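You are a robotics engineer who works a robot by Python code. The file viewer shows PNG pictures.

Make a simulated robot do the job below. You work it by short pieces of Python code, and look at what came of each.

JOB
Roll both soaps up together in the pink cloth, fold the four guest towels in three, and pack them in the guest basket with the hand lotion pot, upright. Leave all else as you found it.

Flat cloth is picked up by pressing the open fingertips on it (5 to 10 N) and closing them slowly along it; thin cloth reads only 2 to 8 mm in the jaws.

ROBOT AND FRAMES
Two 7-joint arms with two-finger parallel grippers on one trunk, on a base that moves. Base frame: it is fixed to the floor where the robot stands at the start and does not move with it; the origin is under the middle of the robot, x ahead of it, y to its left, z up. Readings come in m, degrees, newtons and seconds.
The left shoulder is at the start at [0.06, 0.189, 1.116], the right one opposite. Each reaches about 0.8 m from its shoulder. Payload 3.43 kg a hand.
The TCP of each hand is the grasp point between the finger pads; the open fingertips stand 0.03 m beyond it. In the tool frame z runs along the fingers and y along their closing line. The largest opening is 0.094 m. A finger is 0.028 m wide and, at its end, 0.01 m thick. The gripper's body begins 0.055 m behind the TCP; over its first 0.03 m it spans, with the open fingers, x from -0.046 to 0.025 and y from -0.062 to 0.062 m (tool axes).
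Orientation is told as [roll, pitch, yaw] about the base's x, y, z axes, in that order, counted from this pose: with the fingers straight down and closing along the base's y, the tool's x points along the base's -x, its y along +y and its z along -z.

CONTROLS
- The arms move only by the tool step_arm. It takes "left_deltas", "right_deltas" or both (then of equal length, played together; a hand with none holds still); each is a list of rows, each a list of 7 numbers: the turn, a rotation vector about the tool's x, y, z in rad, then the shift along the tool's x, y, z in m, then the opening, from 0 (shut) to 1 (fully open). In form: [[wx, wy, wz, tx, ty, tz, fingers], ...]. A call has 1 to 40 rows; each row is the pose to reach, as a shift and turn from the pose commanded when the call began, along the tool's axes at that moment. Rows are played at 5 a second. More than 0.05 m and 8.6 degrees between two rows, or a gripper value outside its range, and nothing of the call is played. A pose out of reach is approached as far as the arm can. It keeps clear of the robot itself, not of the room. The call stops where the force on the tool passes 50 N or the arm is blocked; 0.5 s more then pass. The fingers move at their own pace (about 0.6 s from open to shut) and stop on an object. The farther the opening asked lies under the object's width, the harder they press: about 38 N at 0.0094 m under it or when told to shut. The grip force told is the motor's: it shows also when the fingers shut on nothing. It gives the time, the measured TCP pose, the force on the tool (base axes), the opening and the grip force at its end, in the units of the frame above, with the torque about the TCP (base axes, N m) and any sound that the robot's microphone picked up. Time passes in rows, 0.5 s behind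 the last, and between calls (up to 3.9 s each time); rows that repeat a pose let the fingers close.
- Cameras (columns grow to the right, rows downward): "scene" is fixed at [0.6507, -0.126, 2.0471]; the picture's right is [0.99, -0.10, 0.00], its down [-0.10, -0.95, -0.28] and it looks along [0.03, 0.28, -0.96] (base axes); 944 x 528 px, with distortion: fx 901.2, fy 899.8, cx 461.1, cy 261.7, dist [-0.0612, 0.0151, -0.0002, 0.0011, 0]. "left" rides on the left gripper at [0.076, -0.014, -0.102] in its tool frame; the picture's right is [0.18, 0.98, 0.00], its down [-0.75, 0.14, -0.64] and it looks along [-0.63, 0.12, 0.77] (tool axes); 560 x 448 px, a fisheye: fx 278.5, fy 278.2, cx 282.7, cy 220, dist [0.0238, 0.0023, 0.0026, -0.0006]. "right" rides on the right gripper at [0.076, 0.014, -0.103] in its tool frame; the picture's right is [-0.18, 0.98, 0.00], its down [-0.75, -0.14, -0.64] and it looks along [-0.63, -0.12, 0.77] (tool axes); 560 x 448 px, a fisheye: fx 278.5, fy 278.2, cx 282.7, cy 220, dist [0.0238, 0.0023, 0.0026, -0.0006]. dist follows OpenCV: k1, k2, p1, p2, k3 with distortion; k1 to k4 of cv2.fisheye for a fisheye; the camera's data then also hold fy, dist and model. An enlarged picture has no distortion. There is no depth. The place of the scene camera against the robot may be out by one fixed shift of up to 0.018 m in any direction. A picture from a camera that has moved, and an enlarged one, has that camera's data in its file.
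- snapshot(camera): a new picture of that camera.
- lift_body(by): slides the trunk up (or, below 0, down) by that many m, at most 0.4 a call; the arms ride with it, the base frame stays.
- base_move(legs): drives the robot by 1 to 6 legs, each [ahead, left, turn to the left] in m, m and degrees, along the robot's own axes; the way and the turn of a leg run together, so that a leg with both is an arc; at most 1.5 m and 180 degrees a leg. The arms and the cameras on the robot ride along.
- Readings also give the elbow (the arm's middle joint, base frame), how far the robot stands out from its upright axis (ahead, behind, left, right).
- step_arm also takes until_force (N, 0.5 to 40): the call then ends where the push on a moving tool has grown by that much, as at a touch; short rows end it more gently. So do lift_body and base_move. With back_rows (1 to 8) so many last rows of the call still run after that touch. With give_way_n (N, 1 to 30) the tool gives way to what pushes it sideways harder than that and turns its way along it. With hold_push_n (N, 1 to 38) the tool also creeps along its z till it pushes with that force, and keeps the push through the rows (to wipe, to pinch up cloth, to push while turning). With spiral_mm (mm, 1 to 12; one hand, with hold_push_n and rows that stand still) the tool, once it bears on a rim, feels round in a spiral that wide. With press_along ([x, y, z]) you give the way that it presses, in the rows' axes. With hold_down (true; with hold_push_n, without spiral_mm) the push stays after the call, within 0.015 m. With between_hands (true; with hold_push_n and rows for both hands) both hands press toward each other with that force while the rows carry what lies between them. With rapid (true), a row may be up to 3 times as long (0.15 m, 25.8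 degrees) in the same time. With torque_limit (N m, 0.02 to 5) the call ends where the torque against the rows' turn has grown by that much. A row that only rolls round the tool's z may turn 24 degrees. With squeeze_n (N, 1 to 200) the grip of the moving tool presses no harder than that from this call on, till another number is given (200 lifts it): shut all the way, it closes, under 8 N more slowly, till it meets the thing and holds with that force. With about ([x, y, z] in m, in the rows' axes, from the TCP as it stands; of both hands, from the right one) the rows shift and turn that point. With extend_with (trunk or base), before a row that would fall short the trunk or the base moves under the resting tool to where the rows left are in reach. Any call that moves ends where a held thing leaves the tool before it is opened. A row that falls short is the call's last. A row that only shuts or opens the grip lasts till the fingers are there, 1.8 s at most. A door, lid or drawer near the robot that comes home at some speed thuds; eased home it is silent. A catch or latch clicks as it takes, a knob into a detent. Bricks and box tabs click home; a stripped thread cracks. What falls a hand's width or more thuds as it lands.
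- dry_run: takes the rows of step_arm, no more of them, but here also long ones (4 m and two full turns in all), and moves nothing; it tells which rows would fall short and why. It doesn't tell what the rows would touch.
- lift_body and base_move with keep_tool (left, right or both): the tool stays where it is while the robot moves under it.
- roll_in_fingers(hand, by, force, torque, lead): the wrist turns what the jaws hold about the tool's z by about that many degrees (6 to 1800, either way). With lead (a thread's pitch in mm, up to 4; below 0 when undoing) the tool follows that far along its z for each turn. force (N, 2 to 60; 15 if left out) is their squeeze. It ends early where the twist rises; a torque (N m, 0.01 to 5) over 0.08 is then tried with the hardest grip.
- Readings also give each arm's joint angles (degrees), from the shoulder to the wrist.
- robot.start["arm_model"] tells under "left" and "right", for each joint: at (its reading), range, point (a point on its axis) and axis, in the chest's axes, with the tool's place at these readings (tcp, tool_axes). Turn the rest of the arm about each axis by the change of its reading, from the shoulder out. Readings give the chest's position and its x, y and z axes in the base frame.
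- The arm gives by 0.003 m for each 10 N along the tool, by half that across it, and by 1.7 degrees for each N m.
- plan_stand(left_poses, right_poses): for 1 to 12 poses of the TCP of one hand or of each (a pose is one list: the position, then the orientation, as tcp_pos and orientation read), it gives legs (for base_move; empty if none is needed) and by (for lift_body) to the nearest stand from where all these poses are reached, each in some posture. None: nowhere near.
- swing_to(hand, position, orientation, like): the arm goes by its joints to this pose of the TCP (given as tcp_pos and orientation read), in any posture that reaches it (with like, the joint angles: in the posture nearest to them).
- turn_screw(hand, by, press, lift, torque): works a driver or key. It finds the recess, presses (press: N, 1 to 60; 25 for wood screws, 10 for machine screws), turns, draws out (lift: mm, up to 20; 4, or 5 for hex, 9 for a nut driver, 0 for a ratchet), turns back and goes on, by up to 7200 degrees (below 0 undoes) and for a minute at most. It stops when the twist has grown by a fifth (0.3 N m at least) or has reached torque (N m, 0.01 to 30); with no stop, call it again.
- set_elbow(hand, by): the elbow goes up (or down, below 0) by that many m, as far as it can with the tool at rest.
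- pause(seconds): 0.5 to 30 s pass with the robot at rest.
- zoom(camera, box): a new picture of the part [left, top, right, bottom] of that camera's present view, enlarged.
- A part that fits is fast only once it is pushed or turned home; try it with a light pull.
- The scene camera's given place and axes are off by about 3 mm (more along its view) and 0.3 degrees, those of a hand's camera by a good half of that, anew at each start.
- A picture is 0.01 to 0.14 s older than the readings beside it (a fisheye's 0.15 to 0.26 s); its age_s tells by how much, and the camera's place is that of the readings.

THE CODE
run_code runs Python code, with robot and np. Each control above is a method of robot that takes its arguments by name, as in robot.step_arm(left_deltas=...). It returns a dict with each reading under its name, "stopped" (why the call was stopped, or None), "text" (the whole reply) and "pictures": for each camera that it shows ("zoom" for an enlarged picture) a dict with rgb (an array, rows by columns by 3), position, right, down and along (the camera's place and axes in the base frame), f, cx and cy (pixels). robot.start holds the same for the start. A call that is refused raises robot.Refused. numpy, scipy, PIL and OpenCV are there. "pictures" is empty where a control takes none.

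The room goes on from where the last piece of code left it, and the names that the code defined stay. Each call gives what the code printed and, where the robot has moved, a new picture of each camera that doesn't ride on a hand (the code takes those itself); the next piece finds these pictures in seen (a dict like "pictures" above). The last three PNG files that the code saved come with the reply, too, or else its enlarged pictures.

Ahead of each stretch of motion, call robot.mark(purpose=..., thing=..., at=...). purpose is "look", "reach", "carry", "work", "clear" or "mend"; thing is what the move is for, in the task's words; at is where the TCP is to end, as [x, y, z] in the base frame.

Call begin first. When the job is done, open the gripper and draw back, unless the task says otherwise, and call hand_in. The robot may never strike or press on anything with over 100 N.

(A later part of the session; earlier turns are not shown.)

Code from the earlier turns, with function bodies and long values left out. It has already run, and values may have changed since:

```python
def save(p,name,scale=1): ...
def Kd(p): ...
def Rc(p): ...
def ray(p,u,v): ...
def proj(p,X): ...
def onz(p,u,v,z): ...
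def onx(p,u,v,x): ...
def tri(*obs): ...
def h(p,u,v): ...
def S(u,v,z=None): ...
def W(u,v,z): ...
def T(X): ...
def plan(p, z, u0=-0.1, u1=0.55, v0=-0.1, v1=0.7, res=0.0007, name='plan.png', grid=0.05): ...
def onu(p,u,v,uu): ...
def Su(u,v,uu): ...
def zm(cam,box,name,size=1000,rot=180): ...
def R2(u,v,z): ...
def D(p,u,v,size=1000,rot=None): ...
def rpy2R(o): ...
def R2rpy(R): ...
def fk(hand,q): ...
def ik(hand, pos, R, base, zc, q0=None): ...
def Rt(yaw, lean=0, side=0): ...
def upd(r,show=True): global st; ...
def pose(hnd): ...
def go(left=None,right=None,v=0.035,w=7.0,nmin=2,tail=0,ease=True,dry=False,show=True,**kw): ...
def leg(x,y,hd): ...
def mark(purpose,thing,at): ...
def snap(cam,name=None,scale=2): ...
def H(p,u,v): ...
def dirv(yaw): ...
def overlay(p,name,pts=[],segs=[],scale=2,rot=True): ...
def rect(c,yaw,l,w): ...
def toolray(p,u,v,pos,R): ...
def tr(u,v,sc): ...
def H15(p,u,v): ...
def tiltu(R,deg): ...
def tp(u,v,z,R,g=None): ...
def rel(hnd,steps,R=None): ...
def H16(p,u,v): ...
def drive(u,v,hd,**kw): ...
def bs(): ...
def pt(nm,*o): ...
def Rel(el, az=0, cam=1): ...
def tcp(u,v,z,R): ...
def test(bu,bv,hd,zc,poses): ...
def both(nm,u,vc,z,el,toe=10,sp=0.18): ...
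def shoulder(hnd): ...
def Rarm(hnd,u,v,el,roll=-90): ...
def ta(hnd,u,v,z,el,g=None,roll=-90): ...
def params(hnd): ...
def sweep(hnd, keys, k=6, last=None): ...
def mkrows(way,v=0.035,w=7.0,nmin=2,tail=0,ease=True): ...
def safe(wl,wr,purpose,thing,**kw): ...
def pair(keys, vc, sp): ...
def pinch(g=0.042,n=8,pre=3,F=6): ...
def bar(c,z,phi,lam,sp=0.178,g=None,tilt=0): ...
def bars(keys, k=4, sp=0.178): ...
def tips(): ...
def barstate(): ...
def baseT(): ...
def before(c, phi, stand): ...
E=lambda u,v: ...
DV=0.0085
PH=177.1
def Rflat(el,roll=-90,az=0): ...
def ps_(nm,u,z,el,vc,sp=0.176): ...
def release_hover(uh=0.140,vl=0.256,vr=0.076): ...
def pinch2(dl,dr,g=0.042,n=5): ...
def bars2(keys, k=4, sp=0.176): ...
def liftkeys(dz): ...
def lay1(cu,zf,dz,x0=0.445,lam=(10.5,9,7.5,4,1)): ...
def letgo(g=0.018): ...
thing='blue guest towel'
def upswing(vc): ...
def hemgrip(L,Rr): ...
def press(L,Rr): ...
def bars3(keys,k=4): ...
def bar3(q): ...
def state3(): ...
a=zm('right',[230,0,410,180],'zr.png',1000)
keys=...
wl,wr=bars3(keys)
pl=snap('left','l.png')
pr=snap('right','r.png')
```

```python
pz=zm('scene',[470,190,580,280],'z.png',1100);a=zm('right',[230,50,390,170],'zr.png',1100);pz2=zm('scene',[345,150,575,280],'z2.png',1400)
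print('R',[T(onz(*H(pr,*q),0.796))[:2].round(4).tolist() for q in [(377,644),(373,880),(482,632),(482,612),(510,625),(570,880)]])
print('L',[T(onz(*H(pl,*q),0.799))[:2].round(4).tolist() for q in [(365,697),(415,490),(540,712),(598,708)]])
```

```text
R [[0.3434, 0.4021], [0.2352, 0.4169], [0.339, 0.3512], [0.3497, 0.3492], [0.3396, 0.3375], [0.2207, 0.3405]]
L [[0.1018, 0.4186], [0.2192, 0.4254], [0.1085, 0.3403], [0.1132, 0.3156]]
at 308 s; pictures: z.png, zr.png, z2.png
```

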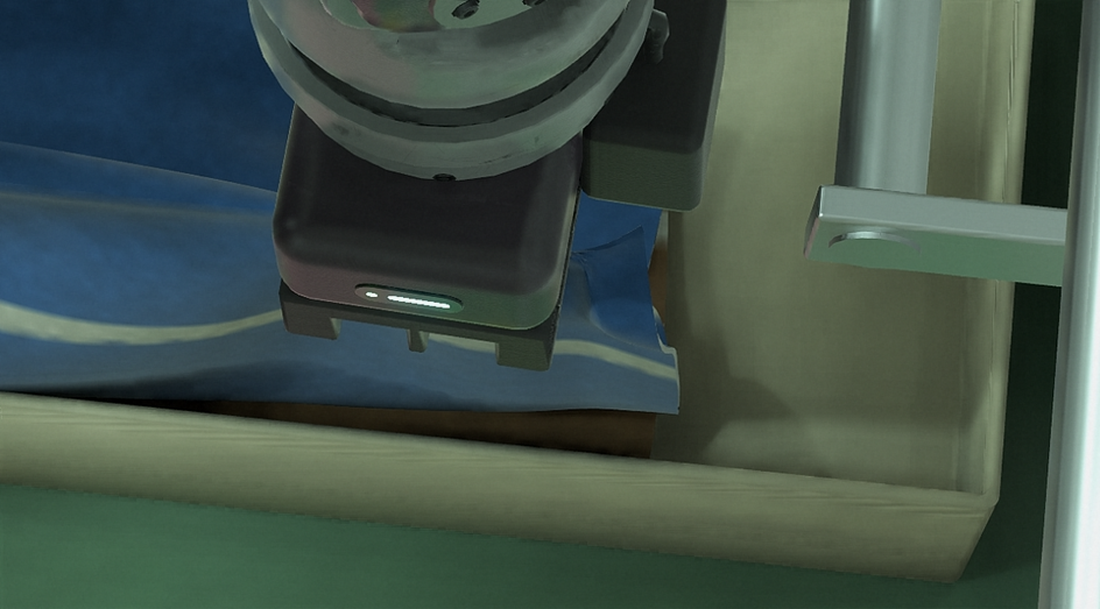

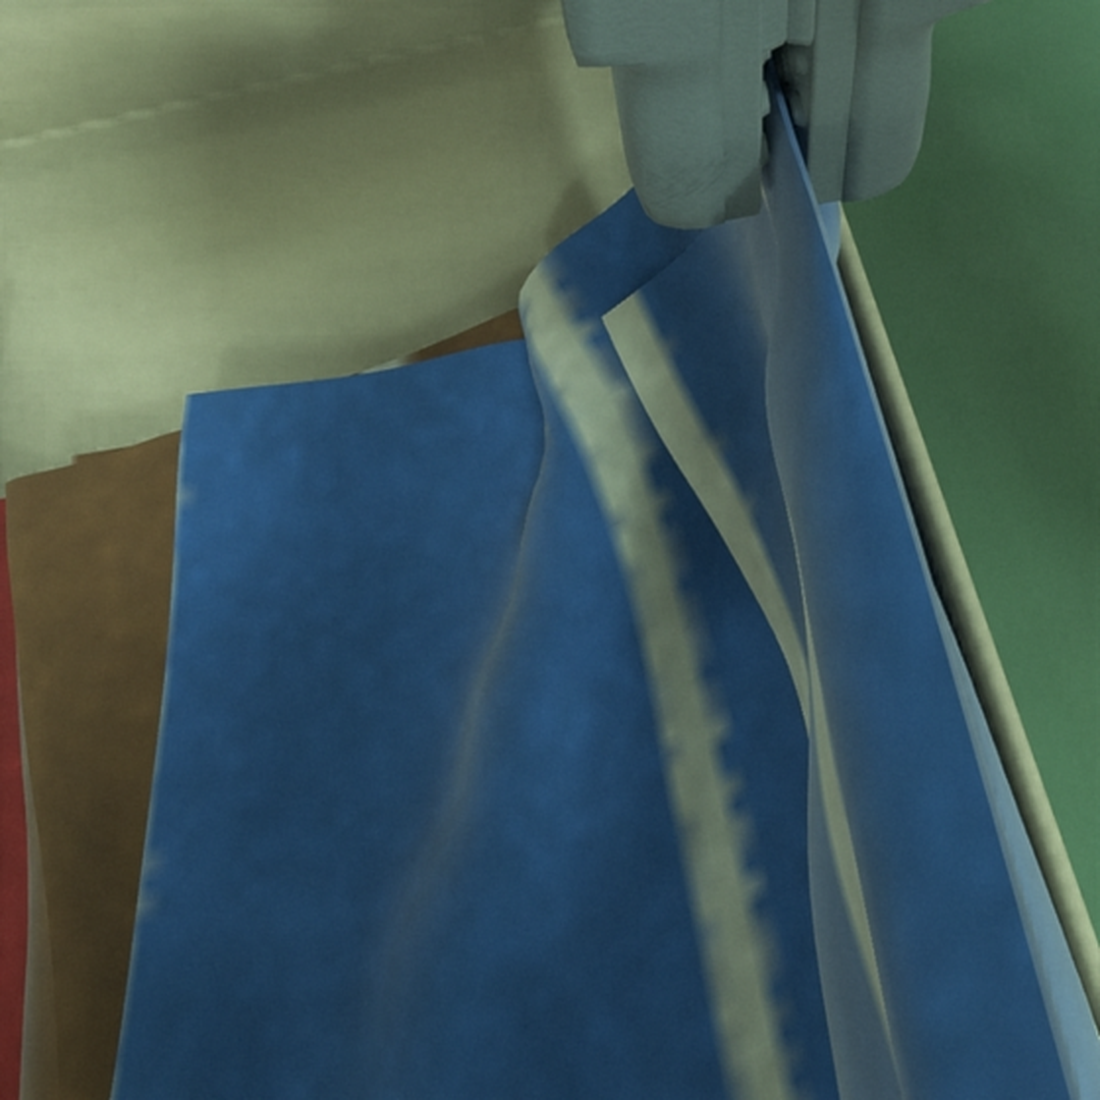

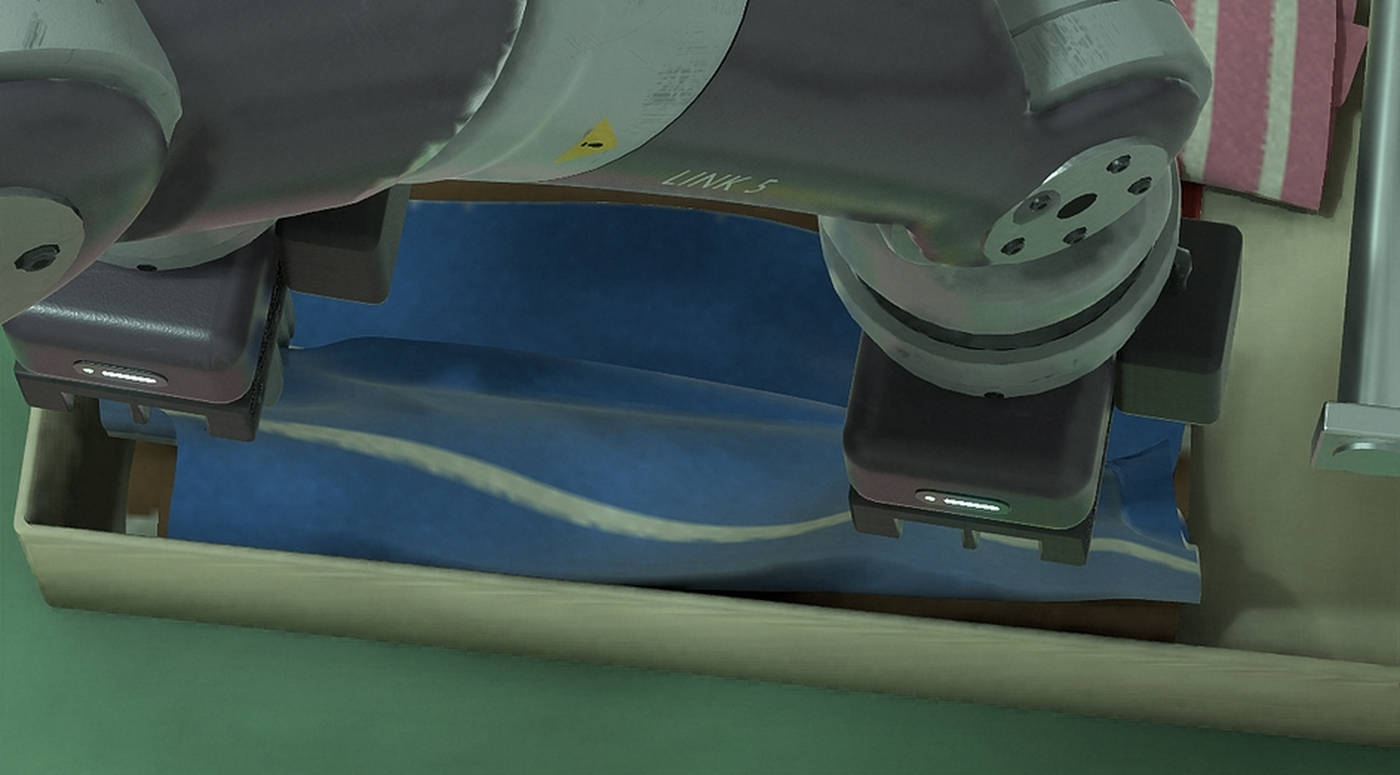

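```python
def nf(cu,n,f,lamL,lamR,sp=0.175,tilt=0):
    return (cu,(n[0]+f[0])/2,(n[1]+f[1])/2,180-np.degrees(np.arcsin((n[0]-f[0])/sp)),lamL,lamR,f[1]-n[1],sp,tilt)
keys=[nf(0.218,(0.338,0.895),(0.332,0.899),2,4),nf(0.219,(0.354,0.883),(0.349,0.885),2,4),nf(0.219,(0.381,0.864),(0.372,0.863),2,3.5),nf(0.219,(0.406,0.842),(0.394,0.840),1,2.5),nf(0.219,(0.422,0.826),(0.408,0.825),0.5,1.5),nf(0.219,(0.429,0.816),(0.414,0.816),0.5,1.5)]
wl,wr=bars3(keys)
r=safe(wl,wr,'work',thing,v=0.011)
pl=snap('left','l.png');pr=snap('right','r.png');pz=zm('scene',[345,150,575,280],'z.png',1200);print(tips())
```

```text
15 rows; every row is in reach
t 311.0 stopped None
  left T [0.1317 0.43   0.8459] rpy [0.2, -0.7, -17.4] F [0.9, -0.3, 0.7] w 0.0022 gf 23.6 q [-28.1, 58.9, 25.5, 68.6, -0.2, 26.1, -6.6]
  right T [0.3055 0.4142 0.8463] rpy [0.2, -1.3, -17.3] F [-0.6, 0.4, -0.1] w 0.0025 gf 23.0 q [-6.9, 83.3, 3.2, 45.5, -1.1, 46.7, 42.5]
   left joints allow a turn about the tool's z of: [160.0, -180.0] | right joints allow a turn about the tool's z of: [120.0, -210.0]
[array([0.132 , 0.43  , 0.8159]), array([0.3062, 0.4142, 0.8163])]
at 311 s; pictures: scene, l.png, r.png, z.png
```

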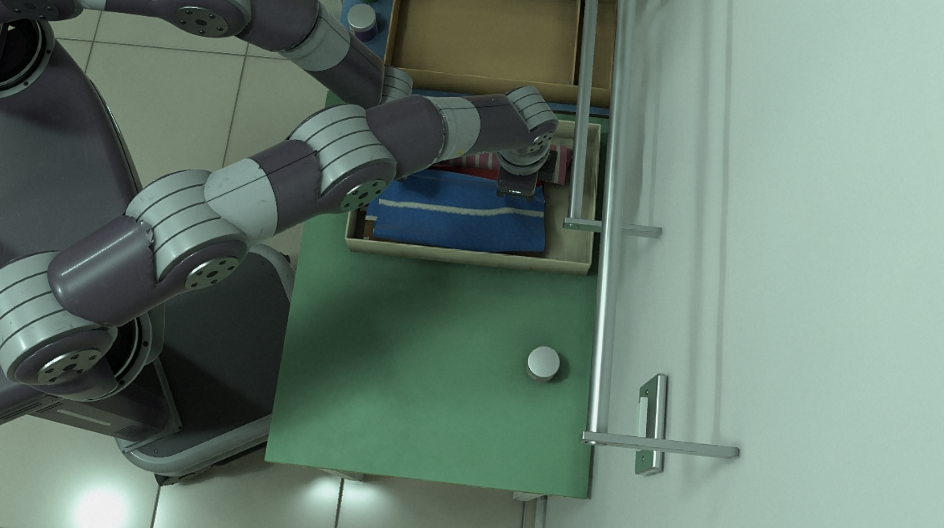

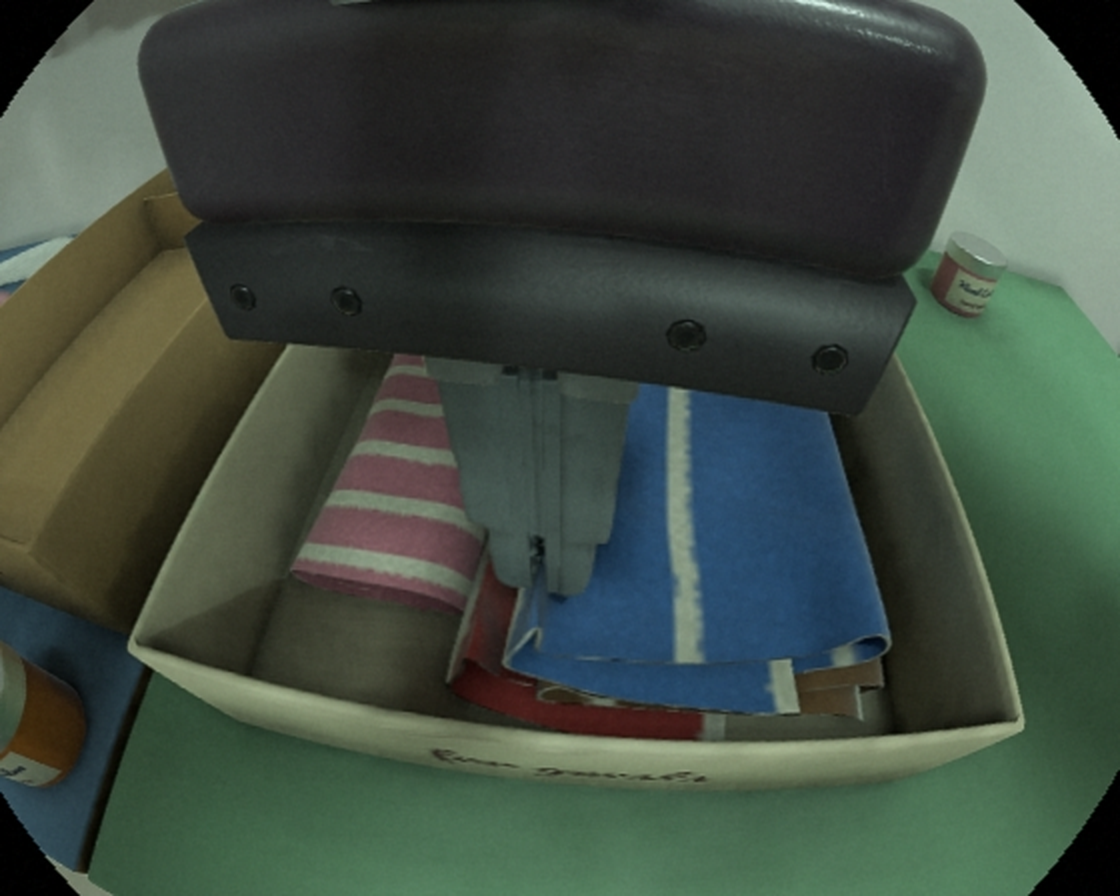

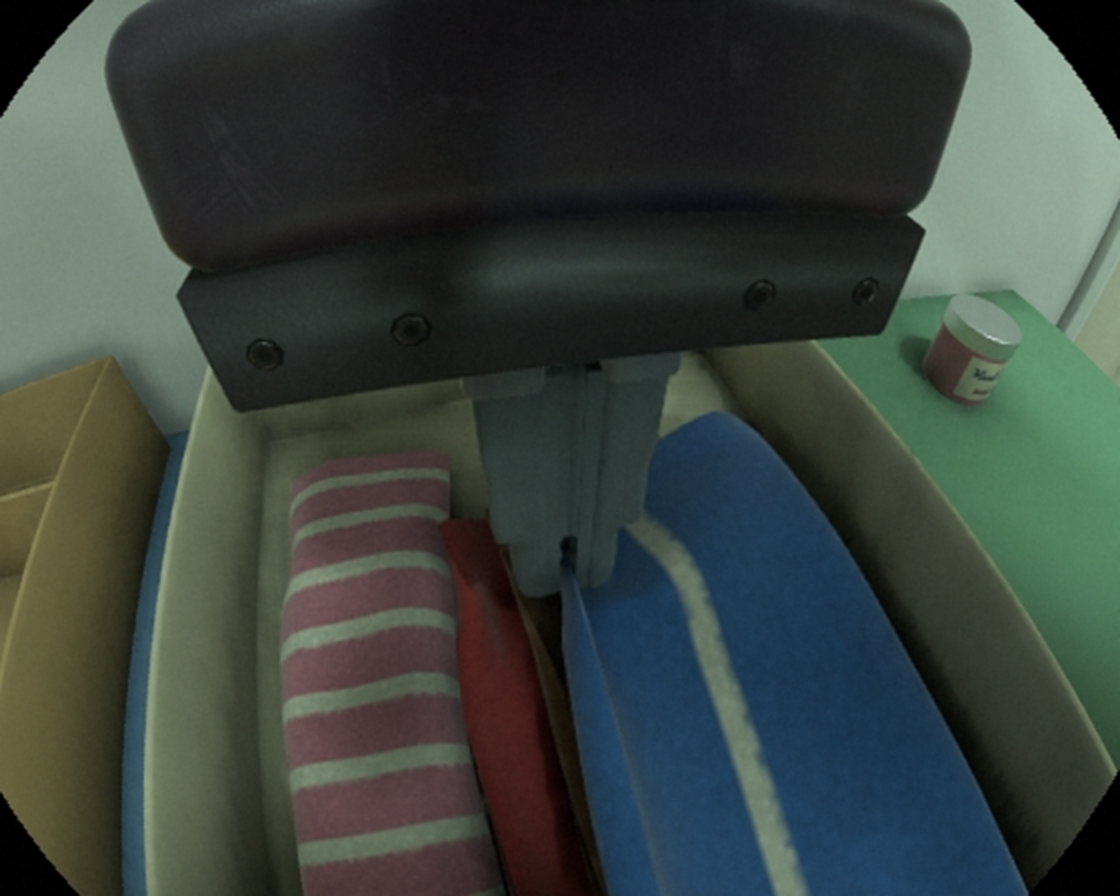

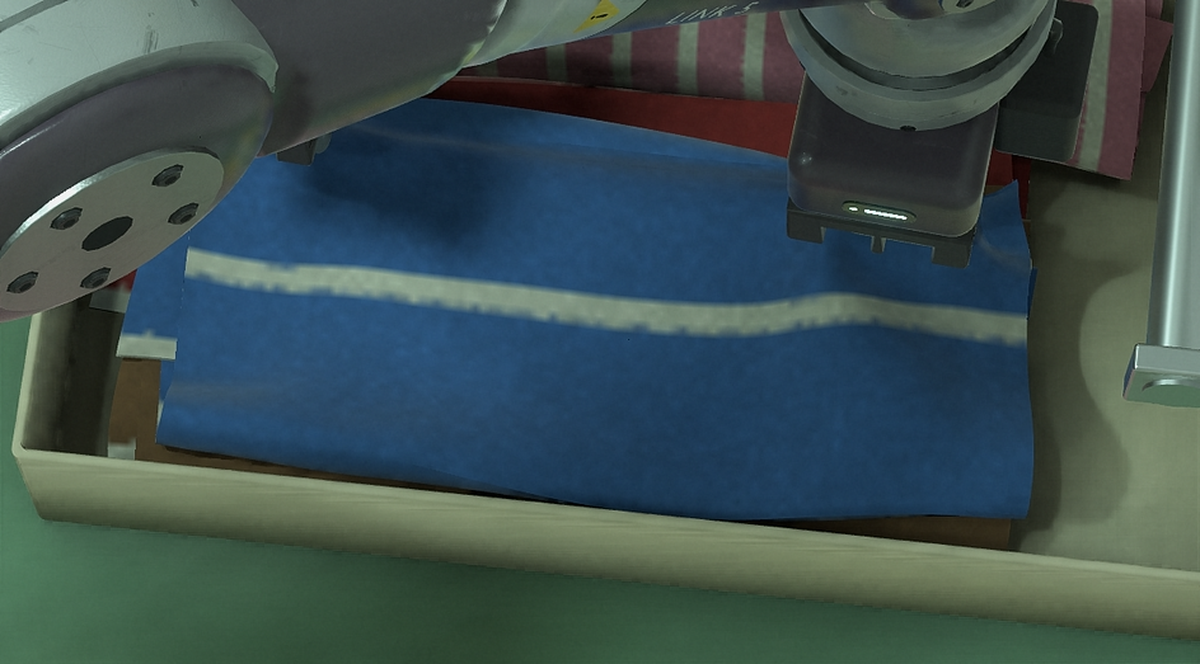

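```python
def letgo(g=0.016,nl=1.0,nr=1.0):
    st_=lambda n:[(0,0.001*n,-0.001,g*0.7),(0,0.003*n,0.0,g),(0,0.009*n,0.005,g),(0,0.018*n,0.014,g),(0,0.021*n,0.033,0.022),(-0.008,0.012,0.072,0.03)]
    return safe(rel('left',st_(nl)),rel('right',st_(nr)),'clear',thing,v=[0.0012,0.0015,0.005,0.007,0.014,0.025],ease=False)
r=letgo(0.016,0.4,0.9)
pl=snap('left','l.png');pr=snap('right','r.png');pz=zm('scene',[345,150,575,280],'z.png',1200)
```

```text
9 rows; every row is in reach
t 314.0 stopped None
  left T [0.1236 0.4423 0.9179] rpy [0.1, -0.7, -17.5] F [0.2, 0.0, 0.0] w 0.0298 gf 0.1 q [-26.5, 46.3, 25.9, 77.3, -0.1, 29.7, -8.5]
  right T [0.2963 0.4274 0.9188] rpy [-0.1, -1.3, -17.3] F [0.0, 0.3, 0.0] w 0.0301 gf 0.1 q [-8.6, 71.5, 4.2, 53.7, -1.3, 49.5, 44.3]
   left joints allow a turn about the tool's z of: [160.0, -180.0] | right joints allow a turn about the tool's z of: [120.0, -210.0]
at 314 s; pictures: scene, l.png, r.png, z.png
```

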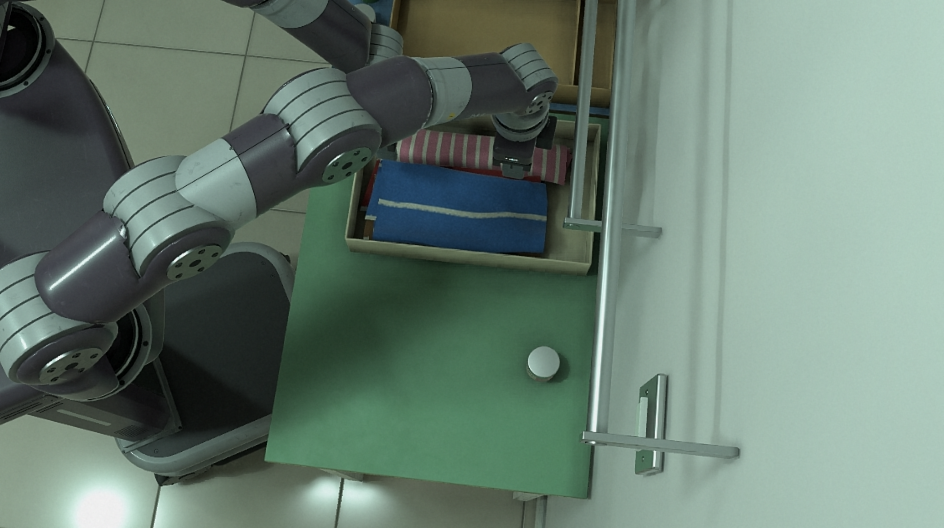

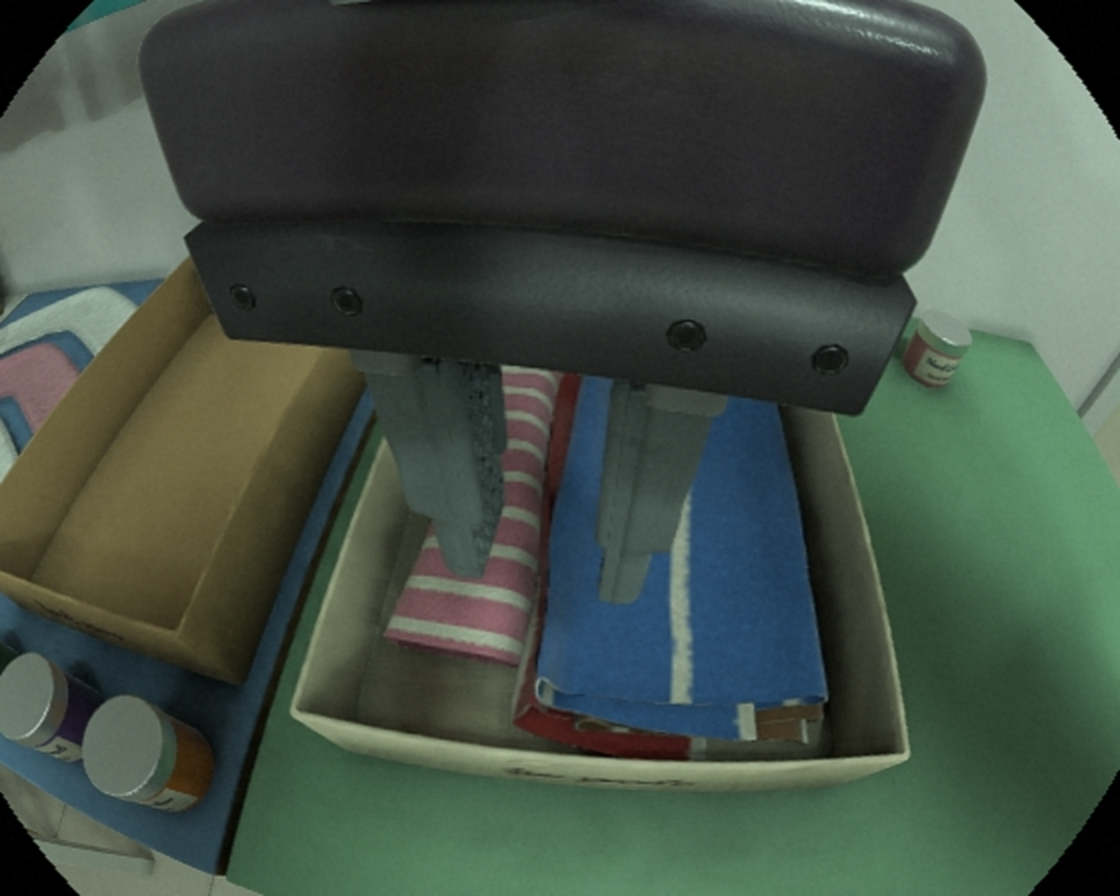

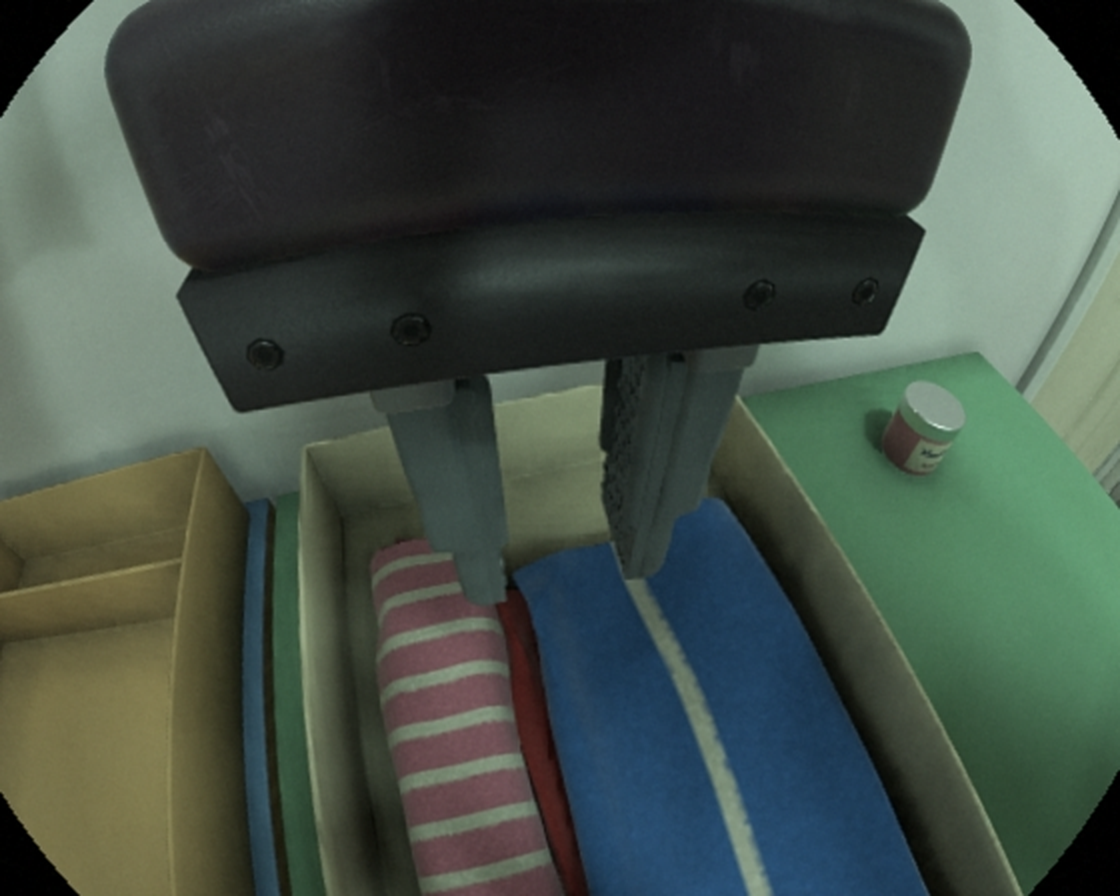

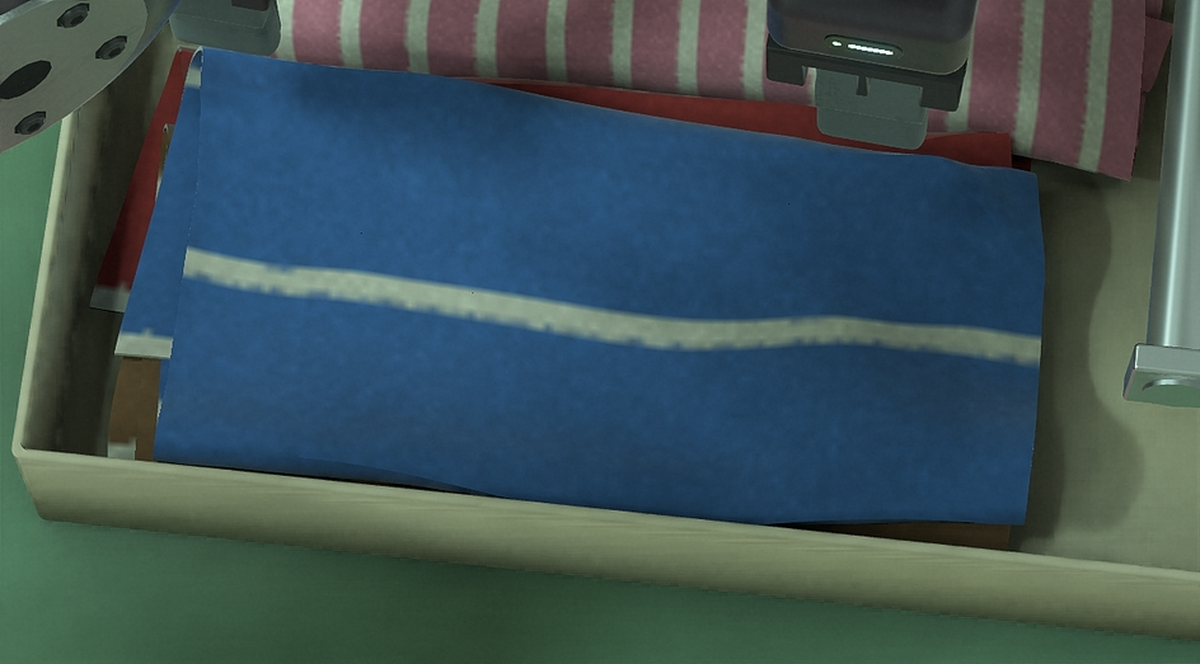

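```python
b=zm('left',[135,60,305,140],'zl.png',1300)
for nm,o1,o2 in (('near fold2',D(pz,200,48,1200),H(pl,540,680)),('near fold1',D(pz,153,461,1200),H(pl,827,697)),('C corner',D(pz,114,354,1200),H(pl,757,740)),('stripe near',D(pz,185,262,1200),H(pl,682,703)),('far fold2',D(pz,1037,174,1200),H(pr,514,574)),('far fold1',D(pz,1025,524,1200),H(pr,717,499))):
    X,e=tri(o1,o2);print(nm,T(X),e,'| scene only z .808',T(onz(*o1,0.808))[:2])
```

```text
near fold2 [0.1059 0.4451 0.8235] [0.0004, 0.0004] | scene only z .808 [0.1039 0.4517]
near fold1 [0.1086 0.3269 0.8035] [0.0006, 0.0006] | scene only z .808 [0.1088 0.3252]
C corner [0.0921 0.3582 0.8006] [0.0002, 0.0002] | scene only z .808 [0.093  0.3556]
stripe near [0.1078 0.3887 0.7991] [0.0001, 0.0001] | scene only z .808 [0.1091 0.3856]
far fold2 [0.3454 0.4381 0.803 ] [0.0066, 0.0066] | scene only z .808 [0.3495 0.4415]
far fold1 [0.3525 0.333  0.8099] [0.0038, 0.0038] | scene only z .808 [0.3558 0.3359]
at 314 s; pictures: zl.png
```

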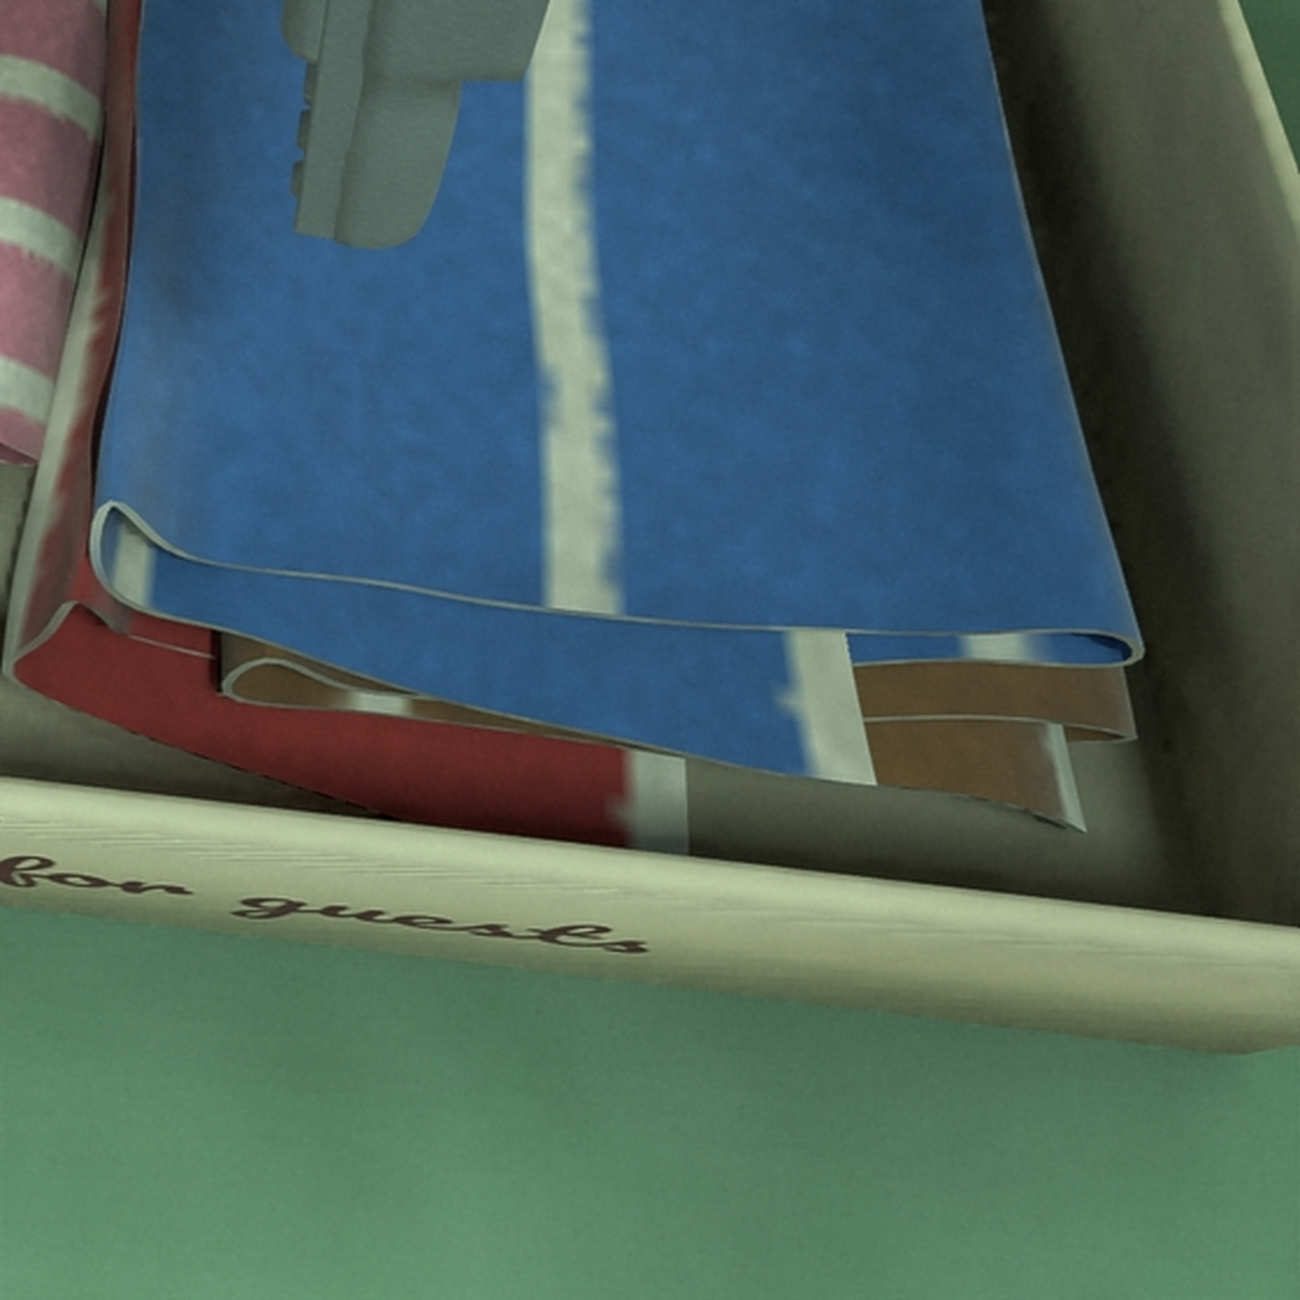

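```python
ps=snap('scene');pz=zm('scene',[320,0,620,130],'z.png',1400)
psb=None
print('orange jar lid',T(tri((ps,355,56.5),H(pl,125,748))[0]))
print('box near right rim',T(tri((ps,383.5,66),H(pl,180,630))[0]))
print('box far right rim',[T(onu(*H(pr,203,450),uu)) for uu in (0.42,0.44)])
```

```text
orange jar lid [0.0415 0.6114 0.8157]
box near right rim [0.092  0.5834 0.8442]
box far right rim [array([0.42  , 0.573 , 0.8411]), array([0.44  , 0.5854, 0.8232])]
at 314 s; pictures: z.png
```

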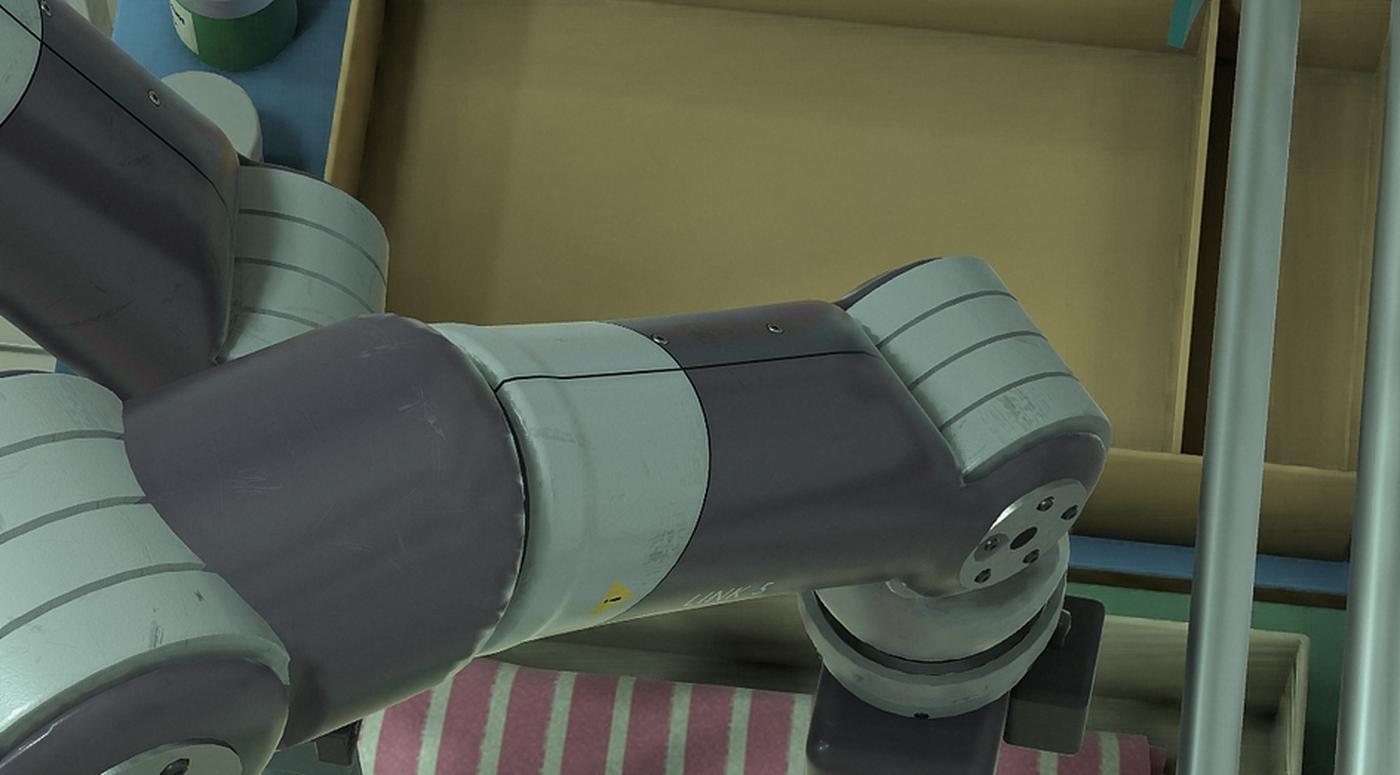

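```python
thing='yellow guest towel';vc=0.683
mark('reach',thing,W(0.29,vc+0.09,1.24))
r=drive(-0.435,vc,0)
print(tips())
if r['stopped'] is None:
    r=upswing(vc)
    pl=snap('left','l.png');pr=snap('right','r.png');print(tips())
```

```text
t 317.1 stopped None
  left T [0.0252 0.6737 0.9178] rpy [0.2, -0.6, -47.6] F [0.1, 0.0, 0.2] w 0.0298 gf 0.1 q [-26.5, 46.3, 25.9, 77.3, -0.1, 29.7, -8.5]
  right T [0.1671 0.5739 0.9185] rpy [0.0, -1.2, -47.5] F [0.4, 0.0, 0.1] w 0.0301 gf 0.1 q [-8.6, 71.4, 4.3, 53.9, -1.3, 49.4, 44.3]
base T [-0.4363  0.6833] hd -0.3 chest z 1.2144
[array([0.0255, 0.6736, 0.8878]), array([0.1676, 0.5735, 0.8885])]
nearest 0.177
23 rows; every row is in reach
t 323.1 stopped None
  left T [0.2897 0.7749 1.2378] rpy [130.0, 0.1, -111.2] F [-0.9, -3.3, -0.7] w 0.0654 gf 0.1 q [-8.5, 57.0, 33.1, 42.8, -0.2, -83.0, -89.9]
  right T [0.2904 0.5922 1.2368] rpy [130.0, -0.3, -94.2] F [-1.0, 0.0, 2.8] w 0.0651 gf 0.1 q [-8.1, 60.5, 23.2, 51.9, -0.4, -85.8, 90.0]
   left joints allow a turn about the tool's z of: [80.0, -260.0] | right joints allow a turn about the tool's z of: [80.0, -260.0]
[array([0.3124, 0.7715, 1.2571]), array([0.3131, 0.5956, 1.2561])]
at 323 s; pictures: scene, l.png, r.png
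```

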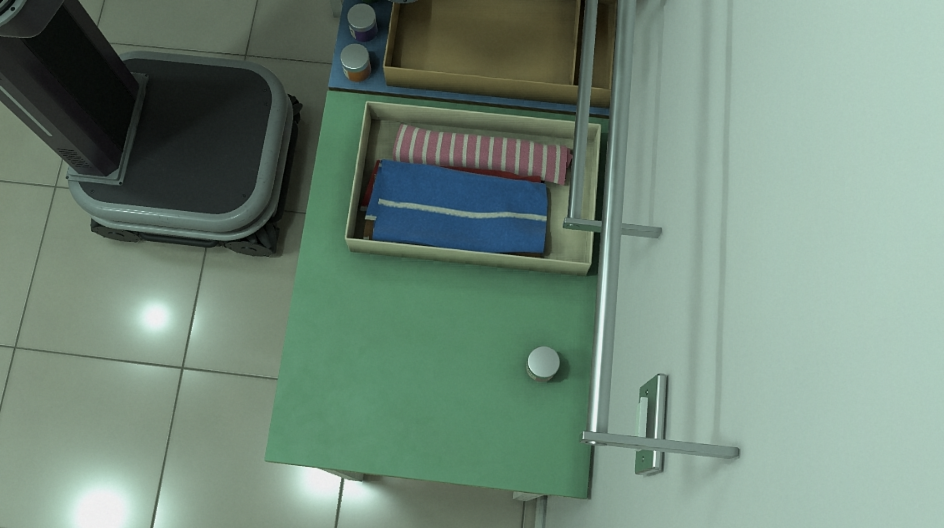

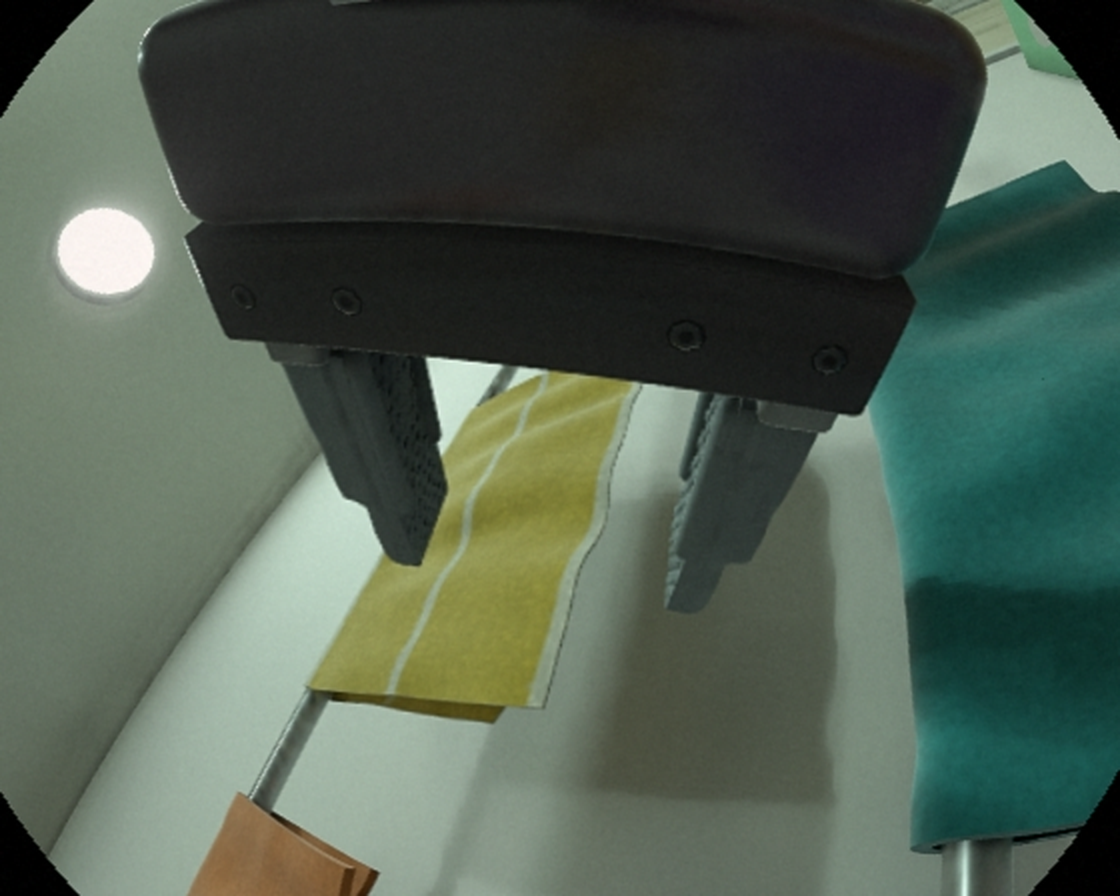

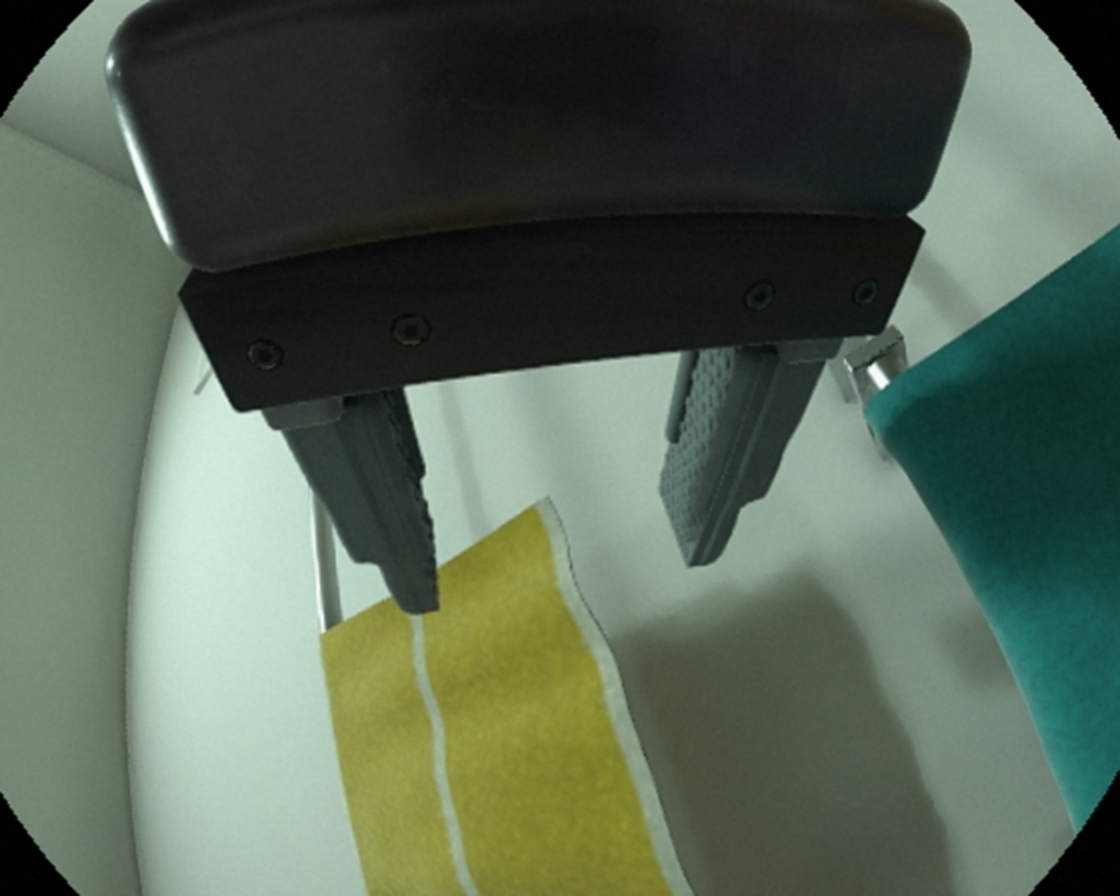

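```python
for uu in (0.345,0.355,0.365):
    print(uu,'R',T(onu(*H(pr,549,496),uu)),T(onu(*H(pr,585,603),uu)),'L',T(onu(*H(pl,544,707),uu)),T(onu(*H(pl,570,610),uu)),T(onu(*H(pl,607,510),uu)))
print('back',[T(onu(*H(pl,495,723),uu)) for uu in (0.365,0.375)])
print('teal top',[T(onu(*H(pl,908,600),uu)) for uu in (0.35,0.36)],[T(onu(*H(pr,868,410),uu)) for uu in (0.35,0.36)])
```

```text
0.345 R [0.345  0.561  1.2719] [0.345  0.6029 1.2713] L [0.345  0.8026 1.2747] [0.345  0.7668 1.2768] [0.345  0.722  1.2735]
0.355 R [0.355  0.5549 1.2778] [0.355  0.5996 1.2771] L [0.355  0.7974 1.2849] [0.355  0.7585 1.2871] [0.355  0.7097 1.2835]
0.365 R [0.365  0.5488 1.2837] [0.365  0.5962 1.283 ] L [0.365  0.7923 1.295 ] [0.365  0.7502 1.2974] [0.365  0.6974 1.2936]
back [array([0.365 , 0.7989, 1.3167]), array([0.375 , 0.7942, 1.3285])]
teal top [array([0.35  , 0.783 , 1.1729]), array([0.36  , 0.7764, 1.1739])] [array([0.35  , 0.5931, 1.1657]), array([0.36  , 0.5893, 1.1647])]
at 323 s; pictures: none, as the robot has not moved
```

```python
def hemgrip(L,Rr):
    wl=sweep('left',[(L[0]-0.002,L[1],L[2]-0.001,40,-90,0.066),(*L,40,-90,0.0)],k=2)
    wr=sweep('right',[(Rr[0]-0.002,Rr[1],Rr[2]-0.001,40,-90,0.066),(*Rr,40,-90,0.0)],k=2)
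    return safe(wl,wr,'reach',thing,v=[0.018,0.0013],ease=False,tail=1,squeeze_n=20)
r=hemgrip((0.358,0.767,1.299),(0.362,0.591,1.297))
pl=snap('left','l.png');pr=snap('right','r.png');print(tips())
```

```text
7 rows; every row is in reach
t 325.1 stopped None
  left T [0.3354 0.7703 1.2794] rpy [129.9, -0.4, -110.7] F [-0.9, -2.7, -0.9] w 0.035 gf 0.3 q [-8.5, 66.7, 20.2, 32.2, 0.5, -69.2, -90.1]
  right T [0.3393 0.5881 1.2778] rpy [130.0, 0.1, -95.0] F [-1.0, 0.5, 2.4] w 0.0347 gf 0.1 q [-7.3, 69.9, 12.0, 38.9, -0.1, -71.0, 90.3]
   left joints allow a turn about the tool's z of: [80.0, -260.0] | right joints allow a turn about the tool's z of: [80.0, -260.0]
[array([0.3582, 0.7672, 1.2986]), array([0.3621, 0.5911, 1.2971])]
at 326 s; pictures: scene, l.png, r.png
```

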